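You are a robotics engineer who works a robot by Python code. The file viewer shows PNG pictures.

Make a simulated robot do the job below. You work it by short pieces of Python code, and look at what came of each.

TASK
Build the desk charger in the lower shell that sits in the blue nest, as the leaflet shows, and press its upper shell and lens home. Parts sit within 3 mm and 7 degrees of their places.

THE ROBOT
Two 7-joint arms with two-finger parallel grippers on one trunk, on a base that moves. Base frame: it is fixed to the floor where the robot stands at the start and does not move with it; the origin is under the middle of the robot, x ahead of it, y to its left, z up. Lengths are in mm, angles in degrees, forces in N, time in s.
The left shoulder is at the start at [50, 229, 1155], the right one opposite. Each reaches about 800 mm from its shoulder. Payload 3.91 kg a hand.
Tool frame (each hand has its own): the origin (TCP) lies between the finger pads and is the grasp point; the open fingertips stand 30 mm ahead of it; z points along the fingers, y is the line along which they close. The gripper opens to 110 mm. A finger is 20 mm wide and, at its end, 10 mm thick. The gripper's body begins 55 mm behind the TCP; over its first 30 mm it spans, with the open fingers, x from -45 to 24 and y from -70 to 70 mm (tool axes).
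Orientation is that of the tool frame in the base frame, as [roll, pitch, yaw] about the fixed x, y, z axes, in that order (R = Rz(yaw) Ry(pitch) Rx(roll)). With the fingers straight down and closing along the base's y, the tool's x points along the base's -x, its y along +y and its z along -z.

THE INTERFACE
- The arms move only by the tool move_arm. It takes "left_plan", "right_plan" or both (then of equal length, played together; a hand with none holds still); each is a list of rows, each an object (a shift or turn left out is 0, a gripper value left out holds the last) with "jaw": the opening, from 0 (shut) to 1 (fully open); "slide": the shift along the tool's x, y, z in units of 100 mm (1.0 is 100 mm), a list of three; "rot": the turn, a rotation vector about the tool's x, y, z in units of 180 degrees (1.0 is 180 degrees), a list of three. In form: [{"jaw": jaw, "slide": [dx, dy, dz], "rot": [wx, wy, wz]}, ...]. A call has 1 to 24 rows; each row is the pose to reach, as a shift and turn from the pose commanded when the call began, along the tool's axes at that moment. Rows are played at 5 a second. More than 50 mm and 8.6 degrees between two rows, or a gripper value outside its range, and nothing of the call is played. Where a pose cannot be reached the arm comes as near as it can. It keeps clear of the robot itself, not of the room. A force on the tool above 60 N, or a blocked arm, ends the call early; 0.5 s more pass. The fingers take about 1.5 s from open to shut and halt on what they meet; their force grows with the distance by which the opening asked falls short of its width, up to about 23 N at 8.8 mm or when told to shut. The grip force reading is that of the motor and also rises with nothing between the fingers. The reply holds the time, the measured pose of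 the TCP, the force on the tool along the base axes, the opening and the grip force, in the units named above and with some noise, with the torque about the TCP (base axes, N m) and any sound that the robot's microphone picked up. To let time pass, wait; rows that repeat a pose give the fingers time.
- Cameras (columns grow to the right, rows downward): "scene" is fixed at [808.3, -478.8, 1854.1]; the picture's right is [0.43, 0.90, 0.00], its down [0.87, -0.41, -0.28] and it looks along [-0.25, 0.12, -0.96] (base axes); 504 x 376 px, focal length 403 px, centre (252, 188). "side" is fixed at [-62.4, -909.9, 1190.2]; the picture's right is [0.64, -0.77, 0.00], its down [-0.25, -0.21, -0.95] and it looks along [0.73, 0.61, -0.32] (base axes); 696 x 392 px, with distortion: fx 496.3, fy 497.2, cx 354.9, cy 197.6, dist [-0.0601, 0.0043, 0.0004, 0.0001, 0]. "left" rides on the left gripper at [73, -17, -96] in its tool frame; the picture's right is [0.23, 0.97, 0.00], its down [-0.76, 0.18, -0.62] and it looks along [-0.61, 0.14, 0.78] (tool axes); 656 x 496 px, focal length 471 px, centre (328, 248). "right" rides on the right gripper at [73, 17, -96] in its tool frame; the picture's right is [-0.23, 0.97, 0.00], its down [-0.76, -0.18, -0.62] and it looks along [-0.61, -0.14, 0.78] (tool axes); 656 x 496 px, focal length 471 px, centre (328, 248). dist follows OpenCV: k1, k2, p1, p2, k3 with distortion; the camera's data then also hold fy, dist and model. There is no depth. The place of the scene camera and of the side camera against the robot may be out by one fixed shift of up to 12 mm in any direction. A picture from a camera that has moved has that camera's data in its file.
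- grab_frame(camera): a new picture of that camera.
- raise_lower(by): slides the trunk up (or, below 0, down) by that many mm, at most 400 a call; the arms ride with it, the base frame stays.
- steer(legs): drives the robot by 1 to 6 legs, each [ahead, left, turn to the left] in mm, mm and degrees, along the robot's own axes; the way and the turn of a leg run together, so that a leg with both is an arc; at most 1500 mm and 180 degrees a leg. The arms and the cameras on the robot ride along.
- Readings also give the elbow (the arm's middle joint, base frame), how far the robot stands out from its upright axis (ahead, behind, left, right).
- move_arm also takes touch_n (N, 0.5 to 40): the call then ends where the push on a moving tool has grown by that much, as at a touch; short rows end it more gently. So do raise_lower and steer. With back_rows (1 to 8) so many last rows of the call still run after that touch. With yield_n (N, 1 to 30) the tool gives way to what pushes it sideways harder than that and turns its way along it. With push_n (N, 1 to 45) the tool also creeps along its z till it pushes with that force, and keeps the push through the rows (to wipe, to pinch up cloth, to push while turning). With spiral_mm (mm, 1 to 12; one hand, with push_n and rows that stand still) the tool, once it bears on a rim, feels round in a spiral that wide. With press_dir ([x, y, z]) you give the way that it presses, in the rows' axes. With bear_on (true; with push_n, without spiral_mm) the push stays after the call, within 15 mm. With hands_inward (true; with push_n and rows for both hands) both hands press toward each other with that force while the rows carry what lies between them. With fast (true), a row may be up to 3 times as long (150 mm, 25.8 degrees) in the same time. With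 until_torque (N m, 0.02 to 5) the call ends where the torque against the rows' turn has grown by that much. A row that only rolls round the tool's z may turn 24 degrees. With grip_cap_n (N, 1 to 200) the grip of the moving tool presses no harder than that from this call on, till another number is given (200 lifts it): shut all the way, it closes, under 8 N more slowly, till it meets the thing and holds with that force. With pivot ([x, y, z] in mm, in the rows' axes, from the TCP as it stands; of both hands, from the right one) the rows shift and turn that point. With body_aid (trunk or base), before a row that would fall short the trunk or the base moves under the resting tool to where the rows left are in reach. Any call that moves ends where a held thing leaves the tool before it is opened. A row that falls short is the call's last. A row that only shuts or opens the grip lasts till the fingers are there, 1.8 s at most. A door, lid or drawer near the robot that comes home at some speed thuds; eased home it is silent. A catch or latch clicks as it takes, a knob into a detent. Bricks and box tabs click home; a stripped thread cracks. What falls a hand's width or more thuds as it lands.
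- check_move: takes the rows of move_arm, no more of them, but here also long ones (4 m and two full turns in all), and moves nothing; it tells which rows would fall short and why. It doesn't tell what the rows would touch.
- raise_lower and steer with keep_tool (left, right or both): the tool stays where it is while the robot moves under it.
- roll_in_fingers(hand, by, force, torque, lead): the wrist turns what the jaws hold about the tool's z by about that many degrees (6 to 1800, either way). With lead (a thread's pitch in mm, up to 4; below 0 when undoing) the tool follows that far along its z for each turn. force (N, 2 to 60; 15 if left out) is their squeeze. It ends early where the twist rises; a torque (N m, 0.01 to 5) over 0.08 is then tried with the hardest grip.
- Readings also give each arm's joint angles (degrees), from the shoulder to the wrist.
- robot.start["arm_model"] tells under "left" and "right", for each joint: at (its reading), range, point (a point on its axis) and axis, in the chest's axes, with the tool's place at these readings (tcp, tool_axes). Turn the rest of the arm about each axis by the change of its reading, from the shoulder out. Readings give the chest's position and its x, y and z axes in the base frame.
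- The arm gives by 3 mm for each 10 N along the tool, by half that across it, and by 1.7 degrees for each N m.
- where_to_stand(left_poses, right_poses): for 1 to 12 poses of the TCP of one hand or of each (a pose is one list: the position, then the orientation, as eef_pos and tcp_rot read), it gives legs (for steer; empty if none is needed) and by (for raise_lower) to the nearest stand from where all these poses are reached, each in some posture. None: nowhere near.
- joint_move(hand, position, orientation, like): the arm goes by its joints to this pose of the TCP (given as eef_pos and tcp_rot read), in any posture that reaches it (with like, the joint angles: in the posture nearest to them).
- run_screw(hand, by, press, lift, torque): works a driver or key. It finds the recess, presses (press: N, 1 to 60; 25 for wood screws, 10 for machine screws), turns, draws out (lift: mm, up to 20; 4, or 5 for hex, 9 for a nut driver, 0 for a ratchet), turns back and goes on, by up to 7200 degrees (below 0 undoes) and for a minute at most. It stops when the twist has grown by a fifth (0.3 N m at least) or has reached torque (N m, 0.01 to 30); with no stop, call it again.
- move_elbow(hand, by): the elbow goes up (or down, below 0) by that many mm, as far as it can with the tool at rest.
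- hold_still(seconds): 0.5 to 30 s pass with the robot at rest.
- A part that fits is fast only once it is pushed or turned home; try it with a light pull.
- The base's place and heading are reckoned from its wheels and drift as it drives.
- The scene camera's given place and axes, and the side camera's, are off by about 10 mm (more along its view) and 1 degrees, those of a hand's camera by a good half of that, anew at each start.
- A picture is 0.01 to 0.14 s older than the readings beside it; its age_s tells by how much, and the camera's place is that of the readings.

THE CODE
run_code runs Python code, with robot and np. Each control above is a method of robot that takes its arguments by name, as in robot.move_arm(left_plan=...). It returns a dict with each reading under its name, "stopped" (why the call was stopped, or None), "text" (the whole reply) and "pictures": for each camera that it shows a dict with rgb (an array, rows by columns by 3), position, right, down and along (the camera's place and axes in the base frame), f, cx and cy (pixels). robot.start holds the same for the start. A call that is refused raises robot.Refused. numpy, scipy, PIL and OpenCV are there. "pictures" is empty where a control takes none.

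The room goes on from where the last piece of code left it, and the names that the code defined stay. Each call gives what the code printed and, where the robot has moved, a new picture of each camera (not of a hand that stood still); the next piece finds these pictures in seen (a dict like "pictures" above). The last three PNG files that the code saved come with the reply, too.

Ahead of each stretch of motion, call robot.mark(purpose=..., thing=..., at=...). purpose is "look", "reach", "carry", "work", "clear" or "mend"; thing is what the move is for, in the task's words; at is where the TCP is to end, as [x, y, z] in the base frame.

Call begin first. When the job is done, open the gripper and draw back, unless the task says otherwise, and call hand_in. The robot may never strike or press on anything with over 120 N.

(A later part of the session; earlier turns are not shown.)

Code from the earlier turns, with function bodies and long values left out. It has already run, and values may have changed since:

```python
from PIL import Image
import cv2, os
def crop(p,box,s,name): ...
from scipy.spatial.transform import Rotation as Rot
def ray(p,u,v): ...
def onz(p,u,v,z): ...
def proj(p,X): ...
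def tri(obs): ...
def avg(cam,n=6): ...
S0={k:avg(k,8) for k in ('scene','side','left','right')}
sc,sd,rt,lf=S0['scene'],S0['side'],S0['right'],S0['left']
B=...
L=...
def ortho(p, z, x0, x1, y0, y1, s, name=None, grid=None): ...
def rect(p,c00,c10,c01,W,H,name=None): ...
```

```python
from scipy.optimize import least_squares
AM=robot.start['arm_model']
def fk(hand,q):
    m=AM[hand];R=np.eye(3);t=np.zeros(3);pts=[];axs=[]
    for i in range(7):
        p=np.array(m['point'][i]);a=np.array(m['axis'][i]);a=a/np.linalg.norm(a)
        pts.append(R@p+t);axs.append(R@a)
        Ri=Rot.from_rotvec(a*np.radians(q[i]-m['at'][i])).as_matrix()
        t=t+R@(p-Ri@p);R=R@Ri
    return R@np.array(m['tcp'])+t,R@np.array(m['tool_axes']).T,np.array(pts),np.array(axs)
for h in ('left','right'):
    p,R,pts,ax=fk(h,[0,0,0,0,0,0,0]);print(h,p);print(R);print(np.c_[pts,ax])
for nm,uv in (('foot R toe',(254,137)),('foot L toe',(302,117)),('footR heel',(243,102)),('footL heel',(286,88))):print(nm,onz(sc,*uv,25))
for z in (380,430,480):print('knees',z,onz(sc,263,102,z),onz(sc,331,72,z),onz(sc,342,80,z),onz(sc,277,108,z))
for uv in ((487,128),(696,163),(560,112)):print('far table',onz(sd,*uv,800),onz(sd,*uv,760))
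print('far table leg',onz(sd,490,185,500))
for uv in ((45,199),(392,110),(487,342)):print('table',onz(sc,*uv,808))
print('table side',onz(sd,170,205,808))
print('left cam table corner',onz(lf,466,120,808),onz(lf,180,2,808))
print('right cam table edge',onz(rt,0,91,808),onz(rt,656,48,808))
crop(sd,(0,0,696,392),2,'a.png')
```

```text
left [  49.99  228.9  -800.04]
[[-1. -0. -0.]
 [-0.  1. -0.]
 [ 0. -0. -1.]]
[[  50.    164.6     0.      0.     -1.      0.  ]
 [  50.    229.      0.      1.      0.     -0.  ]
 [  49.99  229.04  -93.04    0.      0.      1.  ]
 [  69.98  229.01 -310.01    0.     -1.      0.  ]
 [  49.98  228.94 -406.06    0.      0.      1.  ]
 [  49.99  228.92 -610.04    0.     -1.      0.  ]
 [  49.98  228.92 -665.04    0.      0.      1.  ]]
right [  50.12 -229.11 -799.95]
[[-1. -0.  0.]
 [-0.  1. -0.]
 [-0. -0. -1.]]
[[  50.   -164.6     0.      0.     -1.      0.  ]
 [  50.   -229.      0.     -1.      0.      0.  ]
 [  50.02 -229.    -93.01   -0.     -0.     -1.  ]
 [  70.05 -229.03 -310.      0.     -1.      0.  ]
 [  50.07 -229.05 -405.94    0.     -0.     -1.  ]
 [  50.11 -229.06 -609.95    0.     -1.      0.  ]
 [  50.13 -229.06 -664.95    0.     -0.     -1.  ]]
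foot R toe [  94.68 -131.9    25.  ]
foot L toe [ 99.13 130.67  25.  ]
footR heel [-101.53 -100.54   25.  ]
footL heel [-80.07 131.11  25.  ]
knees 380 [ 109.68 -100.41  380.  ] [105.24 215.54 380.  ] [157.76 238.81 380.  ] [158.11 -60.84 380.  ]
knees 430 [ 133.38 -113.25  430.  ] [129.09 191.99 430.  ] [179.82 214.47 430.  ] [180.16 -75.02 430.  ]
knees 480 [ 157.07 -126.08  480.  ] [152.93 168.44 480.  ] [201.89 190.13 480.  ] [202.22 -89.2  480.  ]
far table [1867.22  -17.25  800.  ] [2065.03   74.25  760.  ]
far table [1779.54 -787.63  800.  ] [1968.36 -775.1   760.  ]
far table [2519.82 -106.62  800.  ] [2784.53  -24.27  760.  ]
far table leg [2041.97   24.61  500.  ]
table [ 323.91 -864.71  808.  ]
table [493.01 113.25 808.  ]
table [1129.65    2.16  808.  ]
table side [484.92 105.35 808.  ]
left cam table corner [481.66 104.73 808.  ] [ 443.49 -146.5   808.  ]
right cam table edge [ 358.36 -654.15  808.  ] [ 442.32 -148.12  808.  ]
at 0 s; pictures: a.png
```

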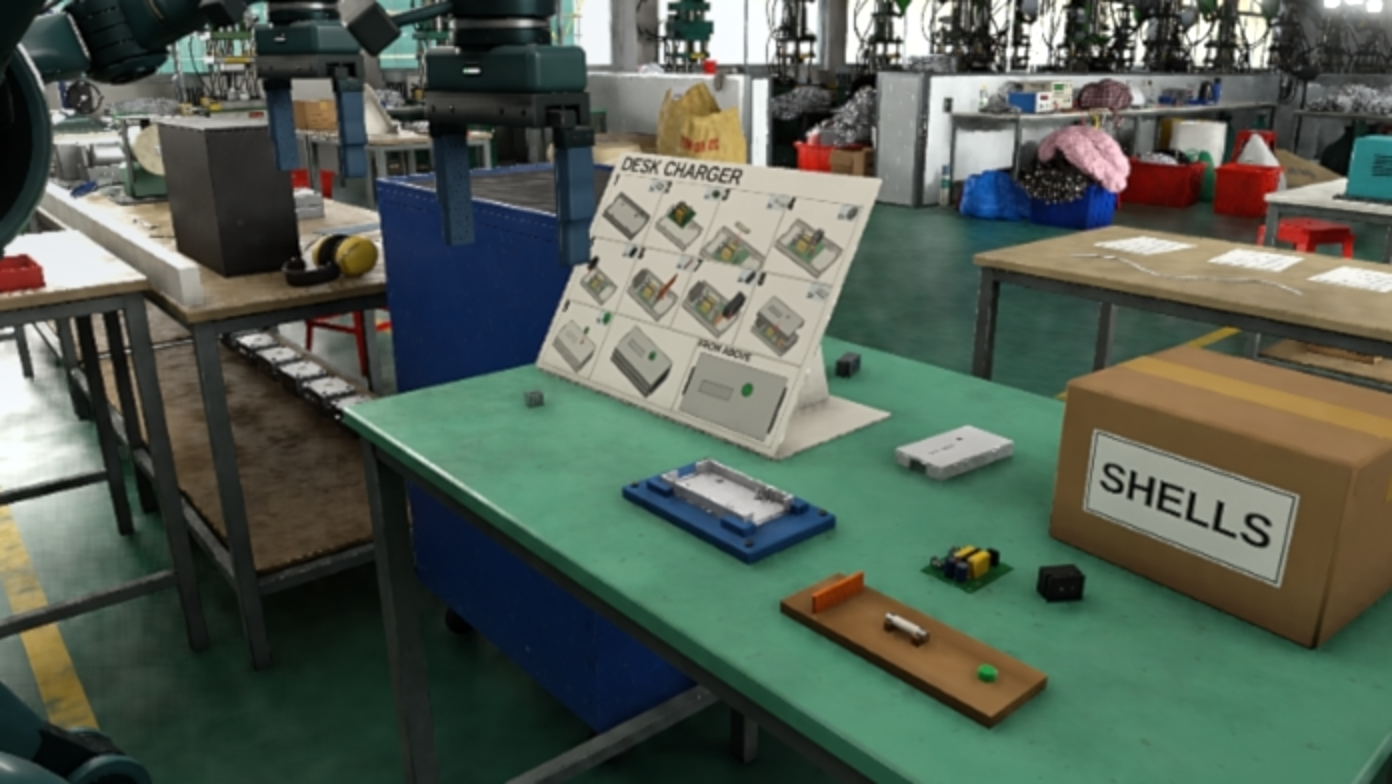

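```python
import time
TN=np.array([0.9862,-0.1655]);TT=np.array([0.1655,0.9862]);E0=np.array([443.,-147.])
def edge_d(xy): return float((E0-np.array(xy[:2]))@TN)
for x in (850,900,950,1000,1030,1060):
  for key in ('left_poses','right_poses'):
    t=time.time();r=robot.where_to_stand(**{key:[[x,-272,850,180,0,180]]})
    lg=r.get('legs')
    print(x,key,r['text'].replace('\n',' '), None if not lg else round(edge_d([lg[0][0]-3.5,lg[0][1]-1])),round(time.time()-t,1))
```

```text
850 left_poses legs: [[225.0, -300.0, 0.0], [0.0, 0.0, -30.0]] by: -100.0 193 0.4
850 right_poses legs: [[225.0, -150.0, 0.0], [0.0, 0.0, 30.0]] by: -100.0 218 0.4
900 left_poses legs: [[225.0, -150.0, 0.0], [0.0, 0.0, -60.0]] by: -100.0 218 0.4
900 right_poses legs: [[225.0, -150.0, 0.0], [0.0, 0.0, 60.0]] by: -100.0 218 0.4
950 left_poses legs: [[225.0, -225.0, 0.0], [0.0, 0.0, -90.0]] by: -100.0 205 0.4
950 right_poses legs: [[225.0, -150.0, 0.0], [0.0, 0.0, 60.0]] by: -100.0 218 0.4
1000 left_poses legs: [[1200.0, -600.0, 0.0]] by: 0.0 -818 0.6
1000 right_poses legs: [[225.0, -150.0, 0.0], [0.0, 0.0, 60.0]] by: -100.0 218 0.5
1030 left_poses legs: [[1200.0, -600.0, 0.0]] by: 0.0 -818 0.4
1030 right_poses legs: None by: None None 0.4
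1060 left_poses legs: [[1200.0, -600.0, 0.0]] by: 0.0 -818 0.4
1060 right_poses legs: None by: None None 0.4
at 0 s; pictures: scene, side
```

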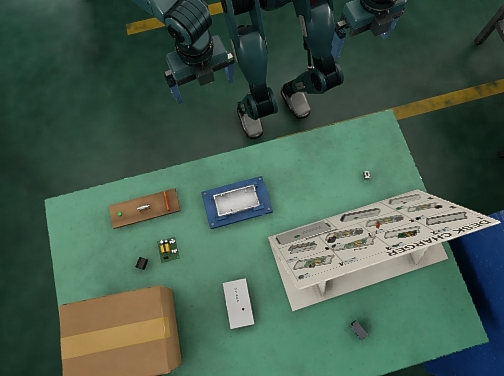

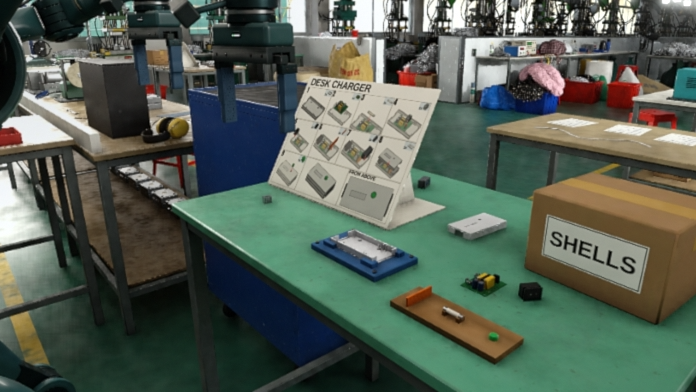

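```python
from scipy.spatial.transform import Slerp
ST={'r':dict(robot.start)}
LOG=[]
def upd(r):
    ST['r']={**ST['r'],**{k:v for k,v in r.items() if k!='pictures'}}
    LOG.append({k:v for k,v in r.items() if k!='pictures'}); return r
def pose(h):
    r=ST['r'];return np.array(r[h+'_eef_pos'],float),Rot.from_euler('xyz',r[h+'_tcp_rot'],degrees=True).as_matrix()
def eul(R): return Rot.from_matrix(R).as_euler('xyz',degrees=True)
def Rz(a): return Rot.from_euler('z',a,degrees=True).as_matrix()
def Rdown(yaw): return Rz(yaw)@np.diag([-1.,1,-1])   # yaw: heading in which the camera looks (nearly); fingers close along yaw+90
def path(p0,R0,way,step=42.,astep=7.5,ease=True,nmin=2):
    # way: list of (p,R); corners rounded; returns list of (p,R)
    ps=[np.array(p0,float)]+[np.array(w[0],float) for w in way];Rs=[R0]+[w[1] for w in way]
    rr=Rot.from_matrix(np.array(Rs))
    L=[max(np.linalg.norm(ps[i+1]-ps[i])/step,np.degrees((rr[i].inv()*rr[i+1]).magnitude())/astep,1e-3) for i in range(len(way))]
    s=np.r_[0,np.cumsum(L)];sl=Slerp(s,rr);ps=np.array(ps)
    def at(x):
        for i in range(1,len(s)-1):
            w=min(L[i-1],L[i])*0.45;w=min(w,1.6)
            if abs(x-s[i])<w:
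                a=np.array([np.interp(s[i]-w,s,ps[:,k]) for k in range(3)]);b=np.array([np.interp(s[i]+w,s,ps[:,k]) for k in range(3)])
                t=(x-s[i]+w)/(2*w);return (1-t)**2*a+2*t*(1-t)*ps[i]+t*t*b
        return np.array([np.interp(x,s,ps[:,k]) for k in range(3)])
    T=s[-1];n=max(nmin,int(np.ceil(T+(1.3 if ease else 0))))
    w=np.ones(n)
    if ease and n>=3: w[0]=.55;w[-1]=.35
    if ease and n>=5: w[-2]=.8
    xs=np.minimum(np.cumsum(w)/w.sum()*T,T)
    return [(at(x),sl([x]).as_matrix()[0]) for x in xs]
def rows(p0,R0,pts,jaw=None,j0=None):
    out=[]
    for i,(p,R) in enumerate(pts):
        d={'slide':[float(v) for v in R0.T@(p-p0)/100],'rot':[float(v) for v in Rot.from_matrix(R0.T@R).as_rotvec()/np.pi]}
        if jaw is not None: d['jaw']=float(jaw/110)
        out.append(d)
    return out
def show(r,h='left'):
    print('t',r['time_s'],'stop',r['stopped'],'pos',r[h+'_eef_pos'],'rot',r[h+'_tcp_rot'],'F',r[h+'_force'],'T',r[h+'_ft_torque'],'gap',r[h+'_finger_gap'],'grip',r[h+'_grip_force'],'q',r[h+'_joint angles'],'elb',r[h+'_elbow'],'chest',r['chest position'])
    keys=('time_s','left_','right_','trunk travel','robot x','stands out','chest')
    for l in r['text'].split('\n'):
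        if not l.startswith(keys): print('  >>',l)
def go(h,way,jaw=None,check=True,step=42.,astep=7.5,nmin=2,**kw):
    p0,R0=pose(h);pts=path(p0,R0,way,step,astep,nmin=nmin);assert len(pts)<=24,len(pts)
    rw=rows(p0,R0,pts,jaw)
    if check=='only':
        c=robot.check_move(**{h+'_plan':rw});print(len(rw),c['text']);return c
    r=upd(robot.move_arm(**{h+'_plan':rw},**kw));show(r,h);return r
V={}
def snap(name,cam='left',n=6):
    p=avg(cam,n);p['gap']=ST['r'].get(cam+'_finger_gap');p['tcp']=pose(cam) if cam in('left','right') else None;p['cam']=cam
    V[name]=p;return p
for k in S0: V['s_'+k]=S0[k];S0[k]['cam']=k
for h in('left','right'): S0[h]['tcp']=pose(h);S0[h]['gap']=110.
CR={'left':np.array([[0.2268,0.9739,0],[-0.762,0.1773,-0.6228],[-0.6065,0.1415,0.7824]]).T,'right':np.array([[-0.2268,0.9739,0],[-0.762,-0.1773,-0.6228],[-0.6065,-0.1415,0.7824]]).T}
CP={'left':np.array([73,-16.8,-95.]),'right':np.array([73,16.8,-95.])}
def simcam(h,p,R):
    M=R@CR[h];return dict(position=p+R@CP[h],right=M[:,0],down=M[:,1],along=M[:,2],f=471.3,cx=328.,cy=248.)
LC=np.array([[872,27,1075],[818,-390,1075],[672,-374,812],[725,48,812]])
best=None
R=Rz(-9)@Rot.from_euler('y',-31,degrees=True).as_matrix()@Rdown(0)
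for yw in (-12,-15,-18):
  for pt in (-28,-31,-34):
    R=Rz(yw)@Rot.from_euler('y',pt,degrees=True).as_matrix()@Rdown(0)
    c=np.array([365,-100,1185.]);p=c-R@CP['left']
    print(yw,pt,p,proj(simcam('left',p,R),LC).round().tolist())
```

```text
-12 -28 [ 475.16 -106.24 1135.39] [[461.0, 360.0], [55.0, 306.0], [84.0, -5.0], [517.0, 71.0]]
-12 -31 [ 477.56 -106.75 1141.17] [[463.0, 337.0], [62.0, 279.0], [84.0, -37.0], [527.0, 44.0]]
-12 -34 [ 479.65 -107.19 1147.06] [[467.0, 313.0], [68.0, 253.0], [84.0, -72.0], [539.0, 15.0]]
-15 -28 [ 474.69 -112.   1135.39] [[488.0, 362.0], [85.0, 312.0], [107.0, 9.0], [539.0, 66.0]]
-15 -31 [ 477.05 -112.63 1141.17] [[490.0, 338.0], [92.0, 286.0], [108.0, -22.0], [550.0, 39.0]]
-15 -34 [ 479.12 -113.19 1147.06] [[493.0, 315.0], [98.0, 260.0], [109.0, -56.0], [563.0, 10.0]]
-18 -28 [ 473.91 -117.72 1135.39] [[516.0, 363.0], [114.0, 318.0], [130.0, 22.0], [562.0, 60.0]]
-18 -31 [ 476.24 -118.48 1141.17] [[518.0, 339.0], [120.0, 292.0], [131.0, -9.0], [574.0, 33.0]]
-18 -34 [ 478.27 -119.14 1147.06] [[521.0, 316.0], [126.0, 266.0], [133.0, -42.0], [588.0, 4.0]]
at 0 s; pictures: none, as the robot has not moved
```

```python
R=Rz(-17)@Rot.from_euler('y',-27,degrees=True).as_matrix()@Rdown(0)
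p=np.array([362,-100,1185.])-R@CP['left']
robot.mark(purpose='look',thing='leaflet',at=[float(v) for v in p])
r=go('left',[(p,R)])
v=snap('leaf',n=10)
crop(v,(90,0,340,190),5,'a.png');crop(v,(310,30,570,220),5,'b.png');crop(v,(90,170,540,380),3,'c.png')
```

```text
t 1.6 stop None pos [470.1, -115.5, 1134.6] rot [180.0, 26.7, 163.0] F [0.2, 0.2, 0.1] T [0.02, -0.01, -0.05] gap 110.1 grip 0.1 q [106.2, -1.5, -81.2, 81.5, 80.2, -90.0, 66.4] elb [346.1, 200.9, 1246.4] chest [0.3, 0.7, 1155.6]
  >> left joints allow a turn about the tool's z of: [230.0, -120.0]
at 2 s; pictures: scene, left, side, a.png, b.png, c.png
```

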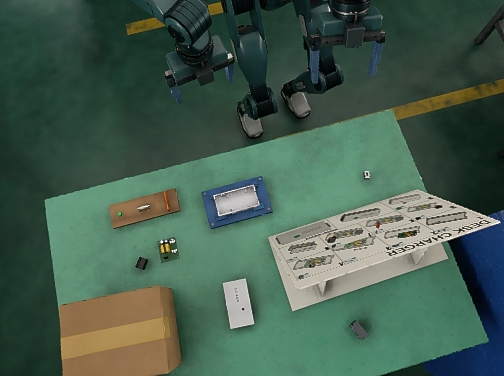

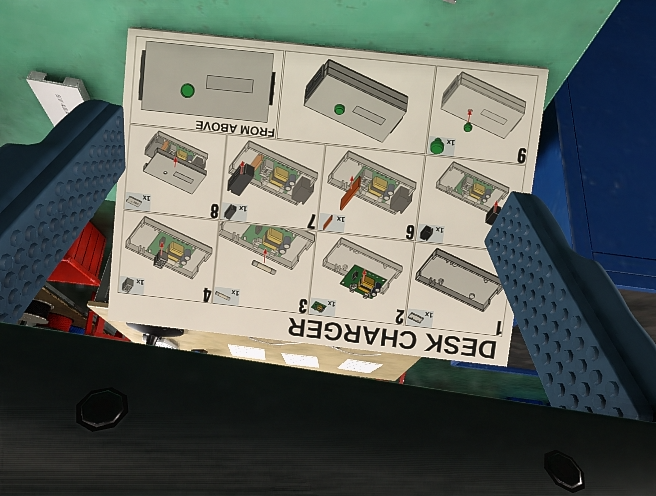

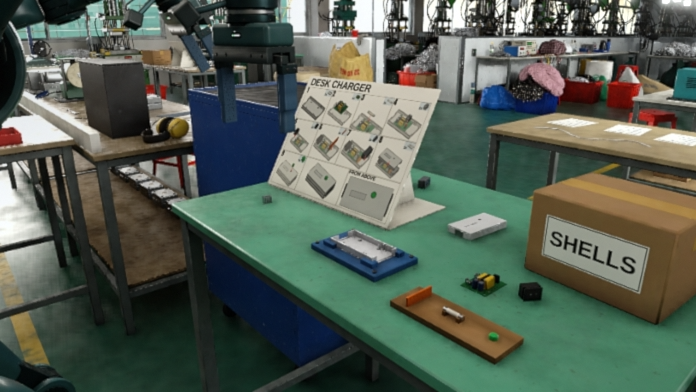

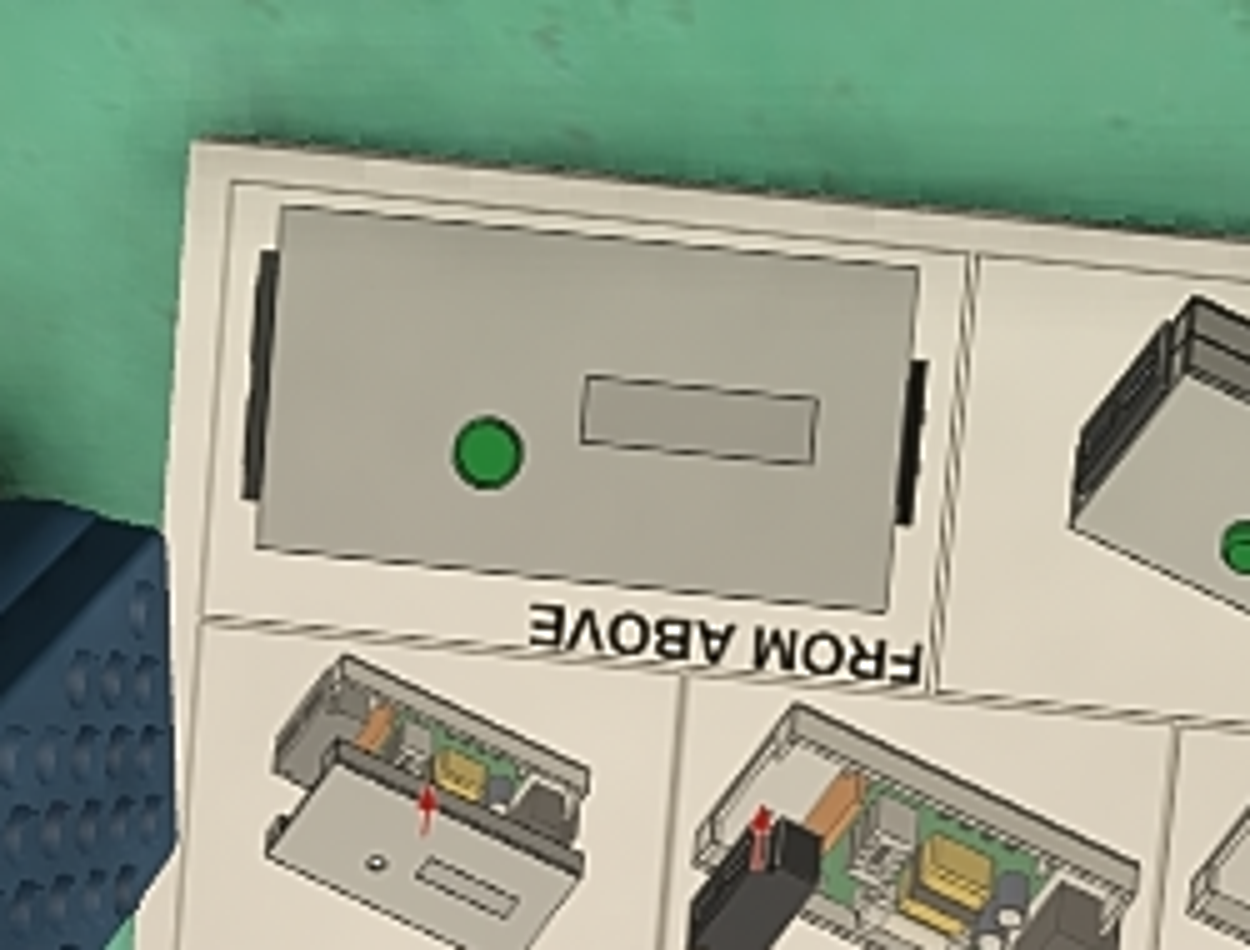

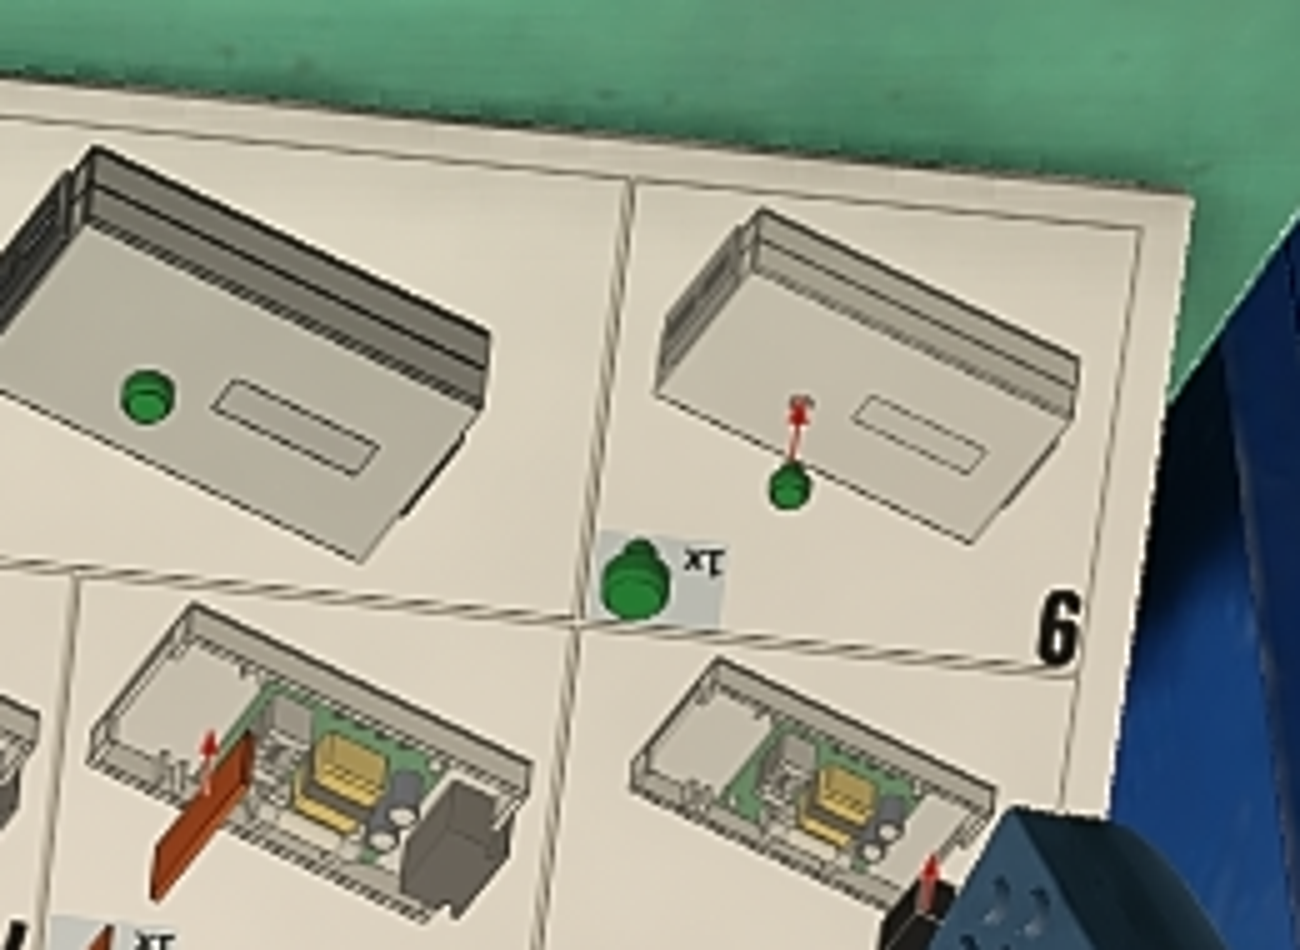

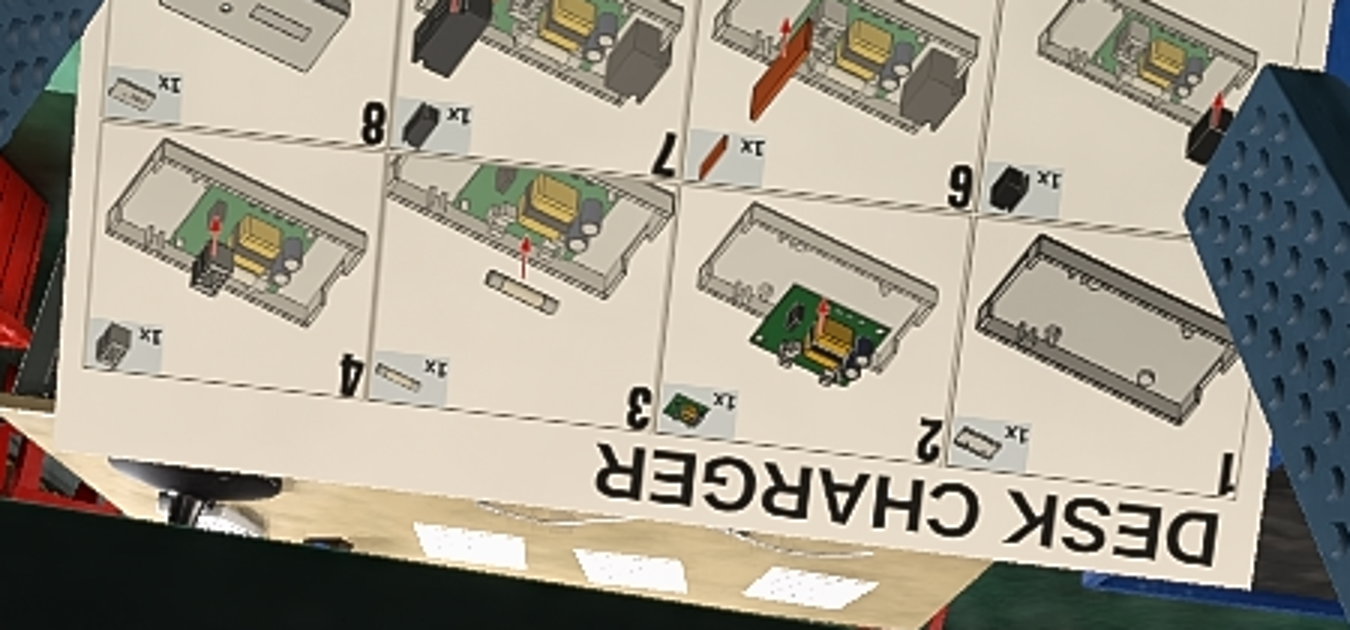

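```python
src=np.float32([[507.3,365.7],[108.7,319.7],[128.2,28.2],[548.4,69.6]])-.5
W,H=2550,1800
M=cv2.getPerspectiveTransform(src,np.float32([[0,0],[W,0],[W,H],[0,H]]))
LF=cv2.warpPerspective(V['leaf']['rgb'],M,(W,H),flags=cv2.INTER_LANCZOS4)
crop(LF,(40,160,1330,1240),1,'a.png');crop(LF,(1280,160,2550,1240),1,'b.png');crop(LF,(660,1200,2550,1780),.8,'c.png')
v=V['leaf']
Lp=[(507.3,365.7),(108.7,319.7),(128.2,28.2),(548.4,69.6)]
for (s,c),l in zip(L,Lp): print(tri([(sd,*s),(sc,*c),(v,*l)]),tri([(sc,*c),(v,*l)]))
print(onz(v,*Lp[2],811),onz(v,*Lp[3],811))
```

```text
(array([ 876.77,   28.97, 1071.94]), [4.98, 3.71, 3.79]) (array([ 874.86,   31.2 , 1069.69]), [2.26, 2.26])
(array([ 821.87, -389.72, 1071.04]), [5.91, 3.83, 4.23]) (array([ 819.45, -386.94, 1067.62]), [1.22, 1.22])
(array([ 675.06, -372.27,  811.77]), [7.5, 4.13, 4.51]) (array([ 671.9 , -369.18,  809.72]), [0.7, 0.7])
(array([727.46,  47.8 , 811.41]), [4.98, 4.1, 5.67]) (array([726.57,  50.78, 806.44]), [3.73, 3.73])
[ 670.4  -368.79  811.  ] [720.24  45.03 811.  ]
at 2 s; pictures: a.png, b.png, c.png
```

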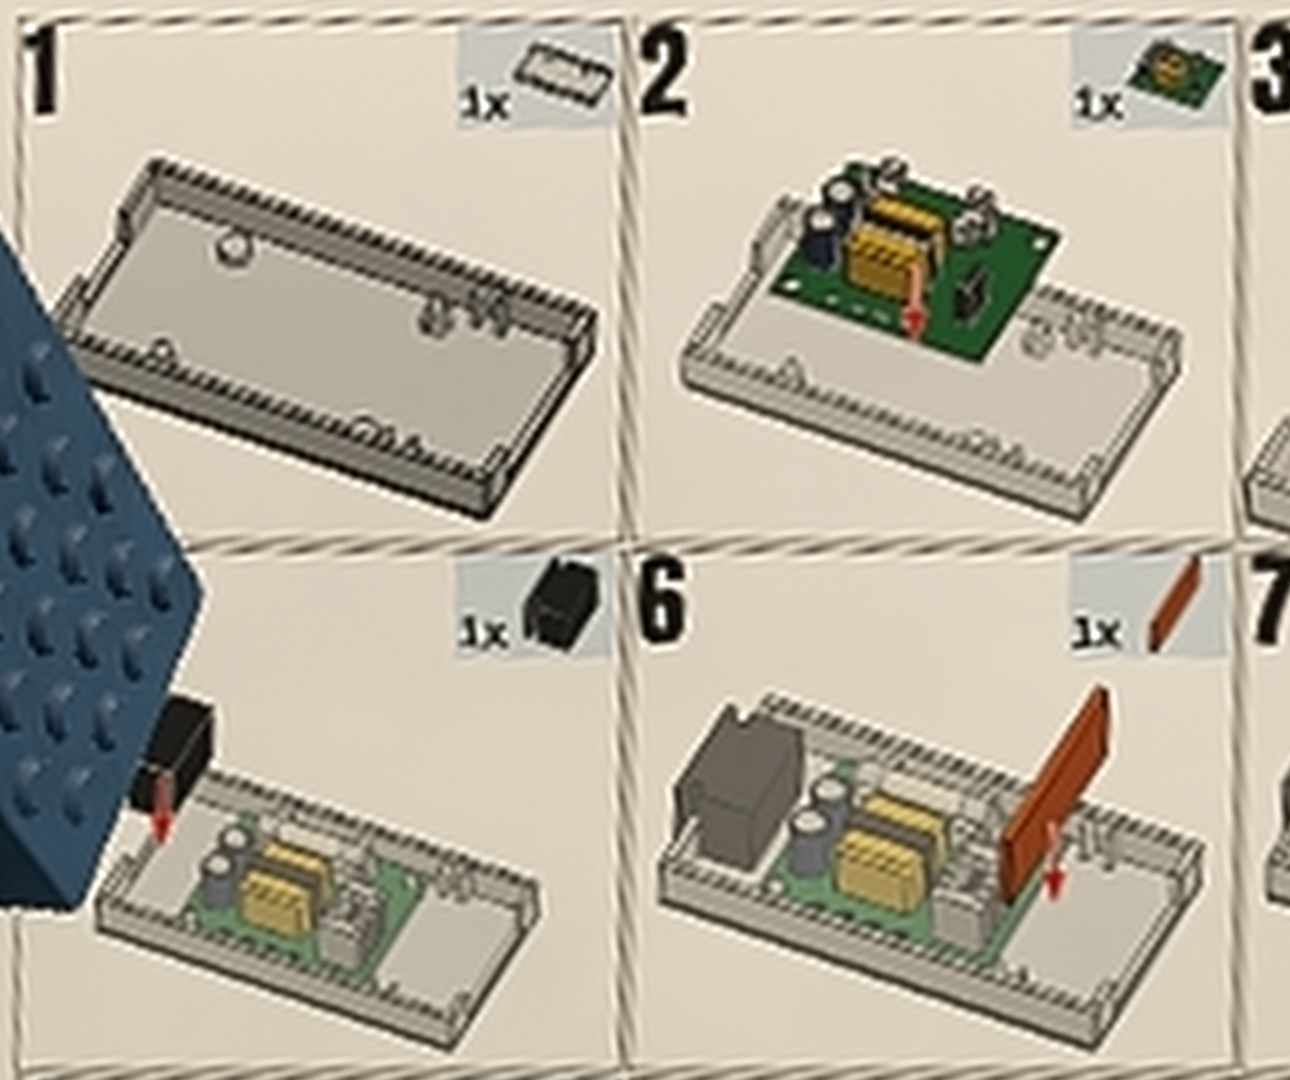

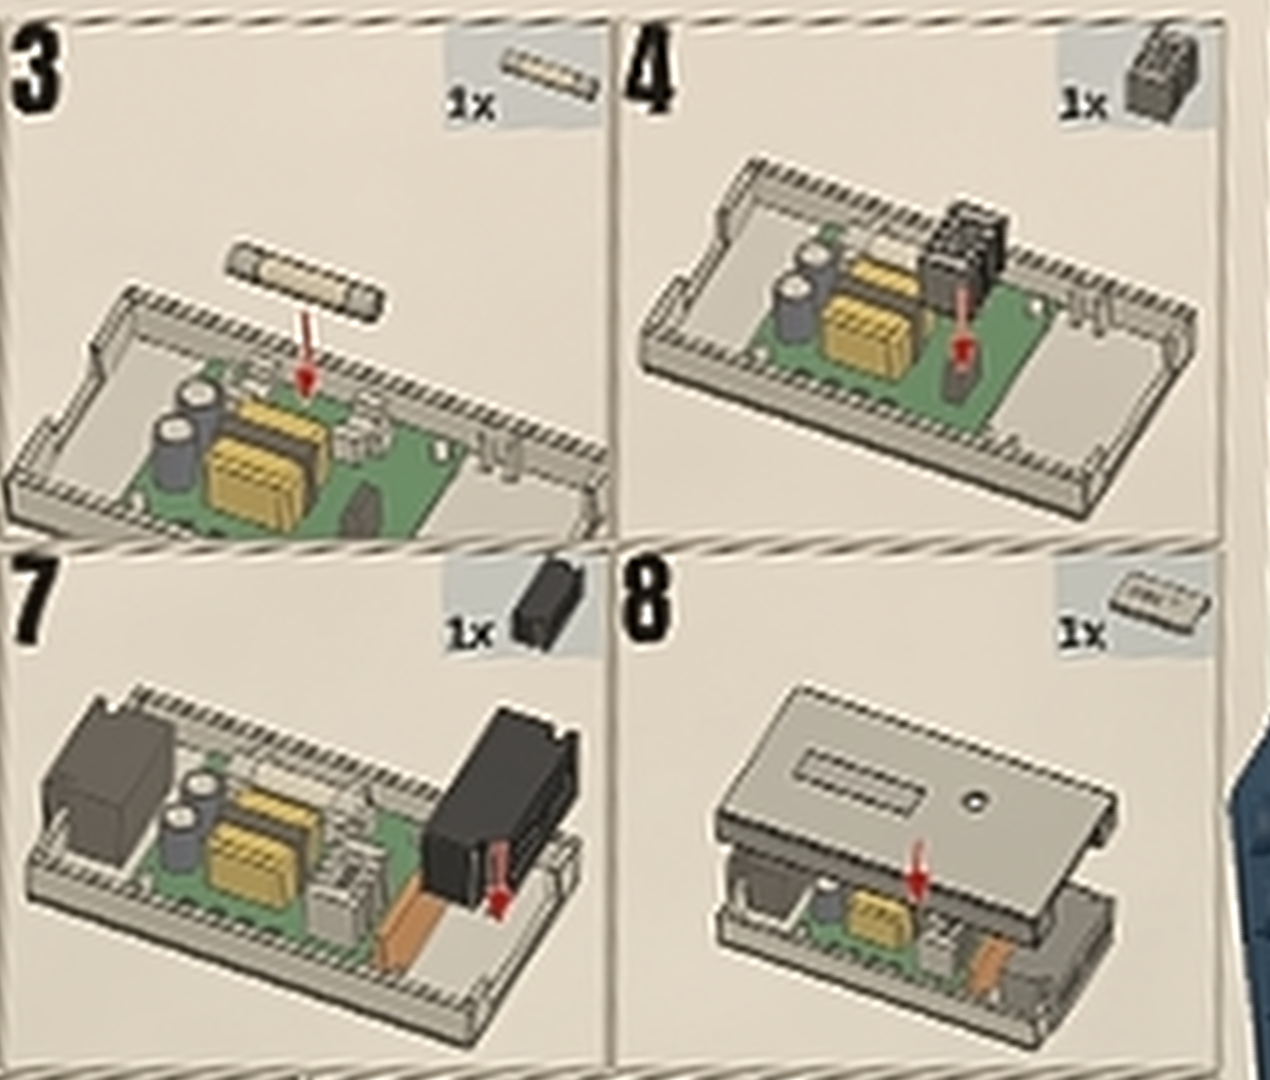

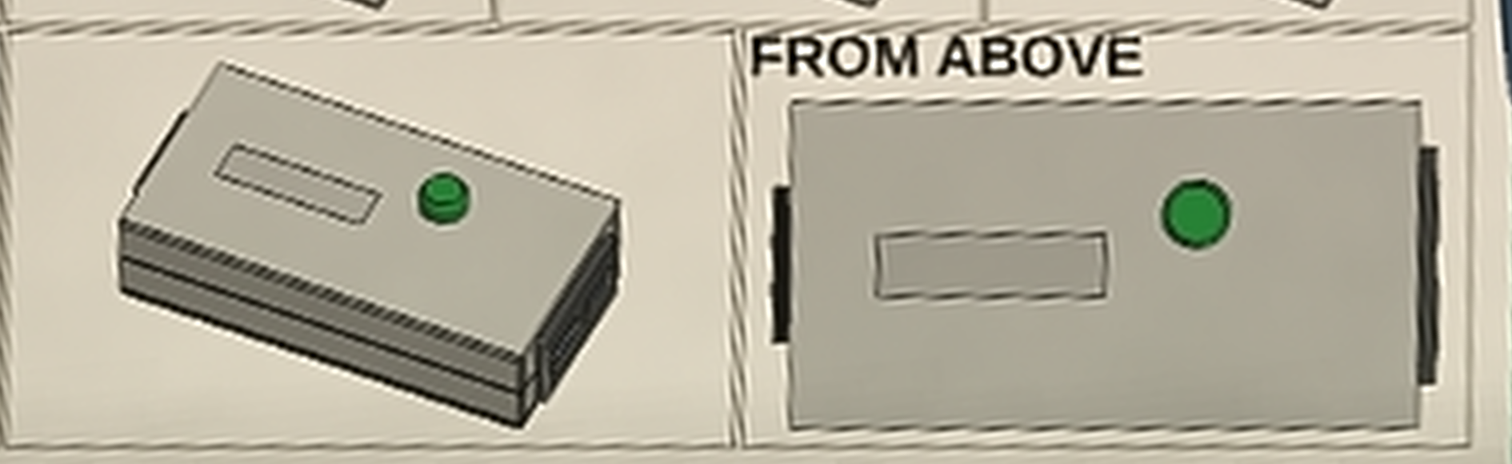

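```python
def ik(h,p,R,chest,head,q0,elb=None,w=0.002):
    Rc=Rz(head);pl=Rc.T@(np.array(p)-chest);Rl=Rc.T@R
    rg=np.array(AM[h]['range'])
    def f(q):
        a,b,pts,_=fk(h,q);e=[a-pl,Rot.from_matrix(b@Rl.T).as_rotvec()*300]
        if elb is None: e.append((q-q0)*w)
        else: e.append((Rc@pts[3]+chest-elb)*w)
        return np.concatenate(e)
    s=least_squares(f,np.clip(q0,rg[:,0]+1,rg[:,1]-1),bounds=(rg[:,0],rg[:,1]),xtol=1e-6,ftol=1e-6,max_nfev=80)
    a,b,pts,_=fk(h,s.x)
    return s.x,np.linalg.norm(s.fun[:6]),pts@Rc.T+chest
def segd(a,b,c,d,n=60):
    t=np.linspace(0,1,n)[:,None];A=a+(b-a)*t;u=(d-c);s=np.clip((A-c)@u/(u@u),0,1);return np.linalg.norm(A-(c+s[:,None]*u),axis=1).min()
LT=np.array([[874,30,1071.],[820,-387,1071]])
def stand(n,t): return E0+TN*n+TT*(t-E0@TT)
q0=np.array(ST['r']['left_joint angles'])
for head,t in ((-70,-180),(-80,-150),(-80,-200),(-90,-120)):
    c=stand(-212,t);ch=np.r_[c,1283]
    print('stand',head,c)
    for nm,p,yw in (('usb',[967,-269,850],-78),('usb',[967,-269,850],12),('nest',[548,-408,862],-99),('nest',[548,-408,862],-9),('nestHi',[548,-408,960],-99),('pcb',[585,-615,848],-9),('lens',[452,-697,850],-99),('inlet',[595,-690,850],-50),('sink',[630,-56,848],-100),('upper',[787,-505,845],-9)):
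        bs=None
        for qs in (q0,np.array([90,60,-80,60,0,60,0.]),np.array([90,60,-80,60,170,-60,0.])):
            q,e,pts=ik('left',p,Rdown(yw),ch,head,qs,elb=np.array([500,-200,1600.]),w=0.01)
            if nm=='usb' or qs is q0: print(nm,yw,q.round(),round(e,1),'elb',pts[3].round(),'clear',round(segd(pts[3],pts[5],*LT)))
```

```text
stand -70 [ 215.99 -218.76]
usb -78 [  78.   69. -147.   45.  149.  -45.  -56.] 0.0 elb [ 756. -195. 1241.] clear 66
usb -78 [  78.   69. -147.   45.  -31.   45.  124.] 0.0 elb [ 756. -195. 1241.] clear 66
usb -78 [  78.   69. -147.   45.  149.  -45.  -56.] 0.0 elb [ 756. -195. 1241.] clear 66
usb 12 [  78.   69. -147.   45.  149.  -45.   34.] 0.0 elb [ 756. -195. 1241.] clear 66
usb 12 [  78.   69. -147.   45.  -31.   45. -146.] 0.0 elb [ 756. -195. 1241.] clear 66
usb 12 [  78.   69. -147.   45.  149.  -45.   34.] 0.0 elb [ 756. -195. 1241.] clear 66
nest -99 [  92.   47. -147.  121.   55.  -44.   60.] 0.0 elb [ 729. -320. 1275.] clear 202
nest -9 [  92.   47. -147.  121.   55.  -44.  150.] 0.0 elb [ 729. -320. 1275.] clear 202
nestHi -99 [ 111.   55. -147.  134.   69.  -54.   50.] 0.0 elb [ 743. -271. 1333.] clear 247
pcb -9 [  90.   21. -144.   74.  111.  -39.  104.] 0.1 elb [ 643. -429. 1267.] clear 252
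lens -99 [  86.   -4. -147.   53.  129.  -45.   13.] 0.0 elb [ 522. -487. 1243.] clear 359
inlet -50 [  84.    9. -147.   46.  134.  -47.   42.] 0.1 elb [ 589. -460. 1234.] clear 287
sink -100 [  33.  104. -130.  122.  -18.  -21.   68.] 0.0 elb [ 720.  -43. 1325.] clear 211
upper -9 [  90.   47. -147.   69.  119.  -38.   69.] 0.0 elb [ 729. -320. 1265.] clear 87
stand -80 [ 220.96 -189.18]
usb -78 [  76.   80. -147.   49.  151.  -42.  -57.] 0.0 elb [ 764. -201. 1252.] clear 71
usb -78 [  76.   80. -147.   49.  -29.   42.  123.] 0.0 elb [ 764. -201. 1252.] clear 71
usb -78 [  76.   80. -147.   49.  151.  -42.  -57.] 0.0 elb [ 764. -201. 1252.] clear 71
usb 12 [  76.   80. -147.   49.  151.  -42.   33.] 0.0 elb [ 764. -201. 1252.] clear 71
usb 12 [  76.   80. -147.   49.  -29.   42. -147.] 0.0 elb [ 764. -201. 1252.] clear 71
usb 12 [  76.   80. -147.   49.  151.  -42.   33.] 0.0 elb [ 764. -201. 1252.] clear 71
nest -99 [  91.   58. -147.  123.   52.  -46.   62.] 0.0 elb [ 738. -327. 1271.] clear 195
nest -9 [  91.   58. -147.  123.   52.  -46.  152.] 0.0 elb [ 738. -327. 1271.] clear 195
nestHi -99 [ 111.   70. -147.  136.   66.  -60.   50.] 0.0 elb [ 758. -263. 1309.] clear 232
pcb -9 [  92.   31. -147.   78.  110.  -36.  107.] 0.0 elb [ 649. -441. 1275.] clear 255
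lens -99 [  87.    6. -147.   57.  127.  -43.   17.] 0.0 elb [ 531. -498. 1252.] clear 359
inlet -50 [  86.   20. -147.   52.  132.  -44.   46.] 0.0 elb [ 602. -470. 1245.] clear 286
sink -100 [  39.  101. -147.  121.  -39.  -28.   96.] 0.1 elb [ 749. -102. 1310.] clear 196
upper -9 [  91.   59. -147.   73.  115.  -37.   72.] 0.0 elb [ 740. -321. 1268.] clear 85
stand -80 [ 212.68 -238.49]
usb -78 [  70.   83. -147.   48.  160.  -42.  -67.] 0.1 elb [ 756. -234. 1251.] clear 70
usb -78 [  70.   83. -147.   48.  -20.   42.  113.] 0.1 elb [ 756. -234. 1251.] clear 70
usb -78 [  70.   83. -147.   48.  160.  -42.  -67.] 0.1 elb [ 756. -234. 1251.] clear 70
usb 12 [  70.   83. -147.   48.  160.  -42.   23.] 0.1 elb [ 756. -234. 1251.] clear 70
usb 12 [  70.   83. -147.   48.  -20.   42. -157.] 0.1 elb [ 756. -234. 1251.] clear 70
usb 12 [  70.   83. -147.   48.  160.  -42.   23.] 0.1 elb [ 756. -234. 1251.] clear 70
nest -99 [  87.   68. -147.  129.   42.  -49.   62.] 0.0 elb [ 747. -323. 1260.] clear 186
nest -9 [  87.   68. -147.  129.   42.  -49.  152.] 0.0 elb [ 747. -323. 1260.] clear 186
nestHi -99 [ 108.   85. -147.  143.   58.  -67.   45.] 0.0 elb [ 757. -235. 1279.] clear 217
pcb -9 [  94.   39. -147.   89.   96.  -35.  117.] 0.0 elb [ 672. -462. 1282.] clear 252
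lens -99 [  91.   12. -147.   74.  115.  -37.   30.] 0.0 elb [ 555. -539. 1274.] clear 367
inlet -50 [  90.   29. -147.   69.  119.  -39.   56.] 0.0 elb [ 632. -497. 1268.] clear 288
sink -100 [  27.   95. -147.  115.  -59.  -35.  119.] 0.1 elb [ 748. -173. 1289.] clear 189
upper -9 [  93.   68. -147.   80.  105.  -37.   75.] 0.0 elb [ 748. -324. 1272.] clear 85
stand -90 [ 225.92 -159.59]
usb -78 [  61.   88. -141.   50.  164.  -40.  -64.] 0.1 elb [ 764. -224. 1257.] clear 73
usb -78 [  66.   87. -147.   50.  -15.   40.  116.] 0.0 elb [ 764. -225. 1258.] clear 73
usb -78 [  61.   88. -141.   50.  164.  -40.  -64.] 0.1 elb [ 764. -224. 1257.] clear 73
usb 12 [  61.   88. -141.   50.  164.  -40.   26.] 0.1 elb [ 764. -224. 1257.] clear 73
usb 12 [  66.   87. -147.   50.  -15.   40. -154.] 0.0 elb [ 764. -225. 1258.] clear 73
usb 12 [  61.   88. -141.   50.  164.  -40.   26.] 0.1 elb [ 764. -224. 1257.] clear 73
nest -99 [  91.   70. -147.  125.   50.  -47.   63.] 0.0 elb [ 742. -328. 1267.] clear 192
nest -9 [  91.   70. -147.  125.   50.  -47.  153.] 0.0 elb [ 742. -328. 1267.] clear 192
nestHi -99 [ 112.   87. -147.  138.   63.  -66.   47.] 0.0 elb [ 764. -242. 1278.] clear 214
pcb -9 [  92.   42. -147.   81.  106.  -36.  110.] 0.0 elb [ 656. -446. 1276.] clear 254
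lens -99 [  89.   17. -147.   62.  125.  -41.   20.] 0.0 elb [ 537. -508. 1258.] clear 361
inlet -50 [  87.   32. -147.   57.  130.  -43.   48.] 0.0 elb [ 609. -477. 1252.] clear 287
sink -100 [-66.  90. -56. 120. -51. -43. 122.] 0.0 elb [ 765. -199. 1266.] clear 174
upper -9 [  91.   71. -147.   75.  112.  -37.   74.] 0.0 elb [ 745. -321. 1269.] clear 85
at 2 s; pictures: none, as the robot has not moved
```

```python
robot.mark(purpose='reach',thing='circuit board (stand beside the table)',at=[183.,-702.,1260.])
r=upd(robot.raise_lower(by=125));show(r)
r=upd(robot.steer(legs=[[241,-85,-80]]));show(r)
print(r['robot x, y, heading'],r['stands out'],r['trunk travel left (down, up)'],r['chest axes'])
```

```text
t 3.7 stop None pos [470.4, -115.1, 1257.7] rot [-179.9, 26.8, 163.1] F [0.4, -0.1, 0.1] T [0.0, -0.01, 0.0] gap 110.1 grip 0.0 q [106.4, -1.4, -81.6, 81.5, 80.5, -89.5, 66.5] elb [345.3, 202.6, 1369.5] chest [1.0, -1.1, 1280.1]
t 7.8 stop None pos [75.1, -685.1, 1258.6] rot [-179.9, 26.8, 81.7] F [-0.3, -0.1, -0.8] T [-0.01, -0.01, 0.01] gap 110.1 grip 0.1 q [106.5, -1.4, -81.5, 81.5, 80.5, -89.6, 66.5] elb [371.5, -516.5, 1371.9] chest [117.7, -201.8, 1281.0]
  >> cut short: leg 1
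[119.3, -199.3, -81.4] [510.0, 295.0, 295.0, 582.0] [-500.0, 3.0] [[0.1484, -0.9889, -0.0002], [0.9889, 0.1484, 0.0001], [-0.0001, -0.0002, 1.0]]
at 8 s; pictures: scene, right, left, side
```

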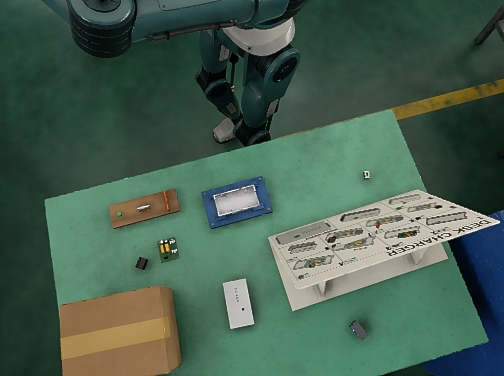

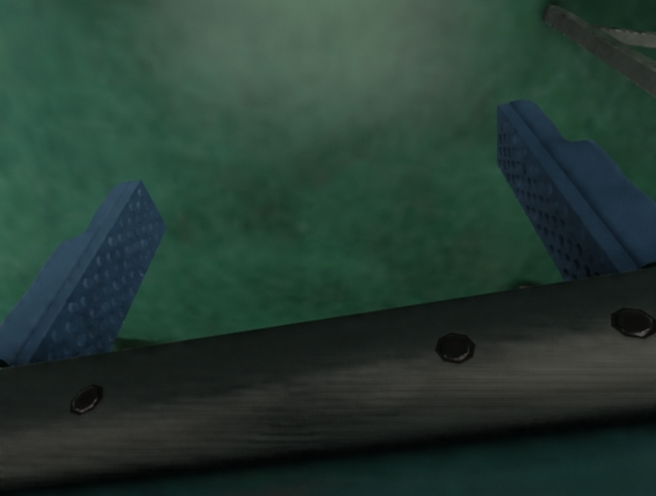

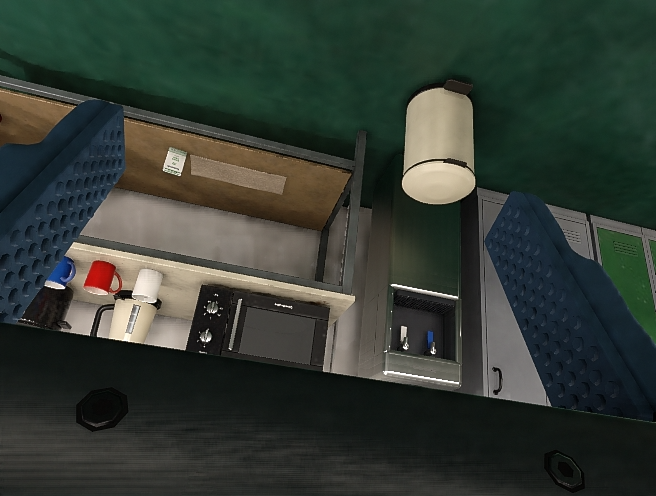

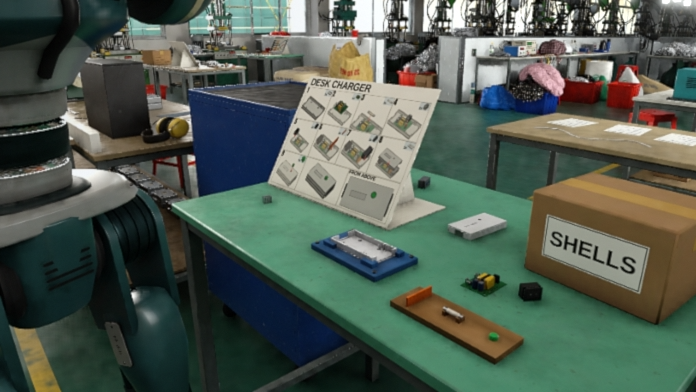

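```python
print(r['text'])
s1=avg('scene',4);d1=avg('side',4)
crop(s1,(50,0,330,170),4.5,'a.png');crop(d1,(0,100,260,392),3.5,'b.png')
for z in (650,750,850):print(z,[ (onz(s1,*uv,z).round().tolist(),round(edge_d(onz(s1,*uv,z)-[7,0,0]))) for uv in ((287,66),(285,80),(298,58),(280,90))])
```

```text
time_s: 7.8
left_eef_pos: [75.1, -685.1, 1258.6]
left_tcp_rot: [-179.9, 26.8, 81.7]
left_force: [-0.3, -0.1, -0.8]
left_ft_torque: [-0.01, -0.01, 0.01]
left_finger_gap: 110.1
left_grip_force: 0.1
left_joint angles: [106.5, -1.4, -81.5, 81.5, 80.5, -89.6, 66.5]
left_elbow: [371.5, -516.5, 1371.9]
right_eef_pos: [-208.7, -613.2, 1211.4]
right_tcp_rot: [-180.0, 0.1, 98.5]
right_force: [0.0, 0.9, -0.5]
right_ft_torque: [-0.01, 0.0, -0.02]
right_finger_gap: 110.0
right_grip_force: 0.1
right_joint angles: [-6.8, 113.9, 15.5, 114.0, -65.1, 87.3, -151.8]
right_elbow: [-373.0, -363.6, 1406.4]
trunk travel left (down, up): [-500.0, 3.0]
robot x, y, heading: [119.3, -199.3, -81.4]
stands out: [510.0, 295.0, 295.0, 582.0]
chest position: [117.7, -201.8, 1281.0]
chest axes: [[0.1484, -0.9889, -0.0002], [0.9889, 0.1484, 0.0001], [-0.0001, -0.0002, 1.0]]
cut short: leg 1
650 [([149.0, -36.0, 650.0], 315), ([195.0, -67.0, 650.0], 265), ([137.0, 12.0, 650.0], 334), ([222.0, -99.0, 650.0], 233)]
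750 [([204.0, -73.0, 750.0], 255), ([246.0, -101.0, 750.0], 209), ([193.0, -29.0, 750.0], 273), ([270.0, -130.0, 750.0], 180)]
850 [([259.0, -110.0, 850.0], 195), ([297.0, -135.0, 850.0], 153), ([249.0, -70.0, 850.0], 211), ([319.0, -162.0, 850.0], 127)]
at 8 s; pictures: a.png, b.png
```

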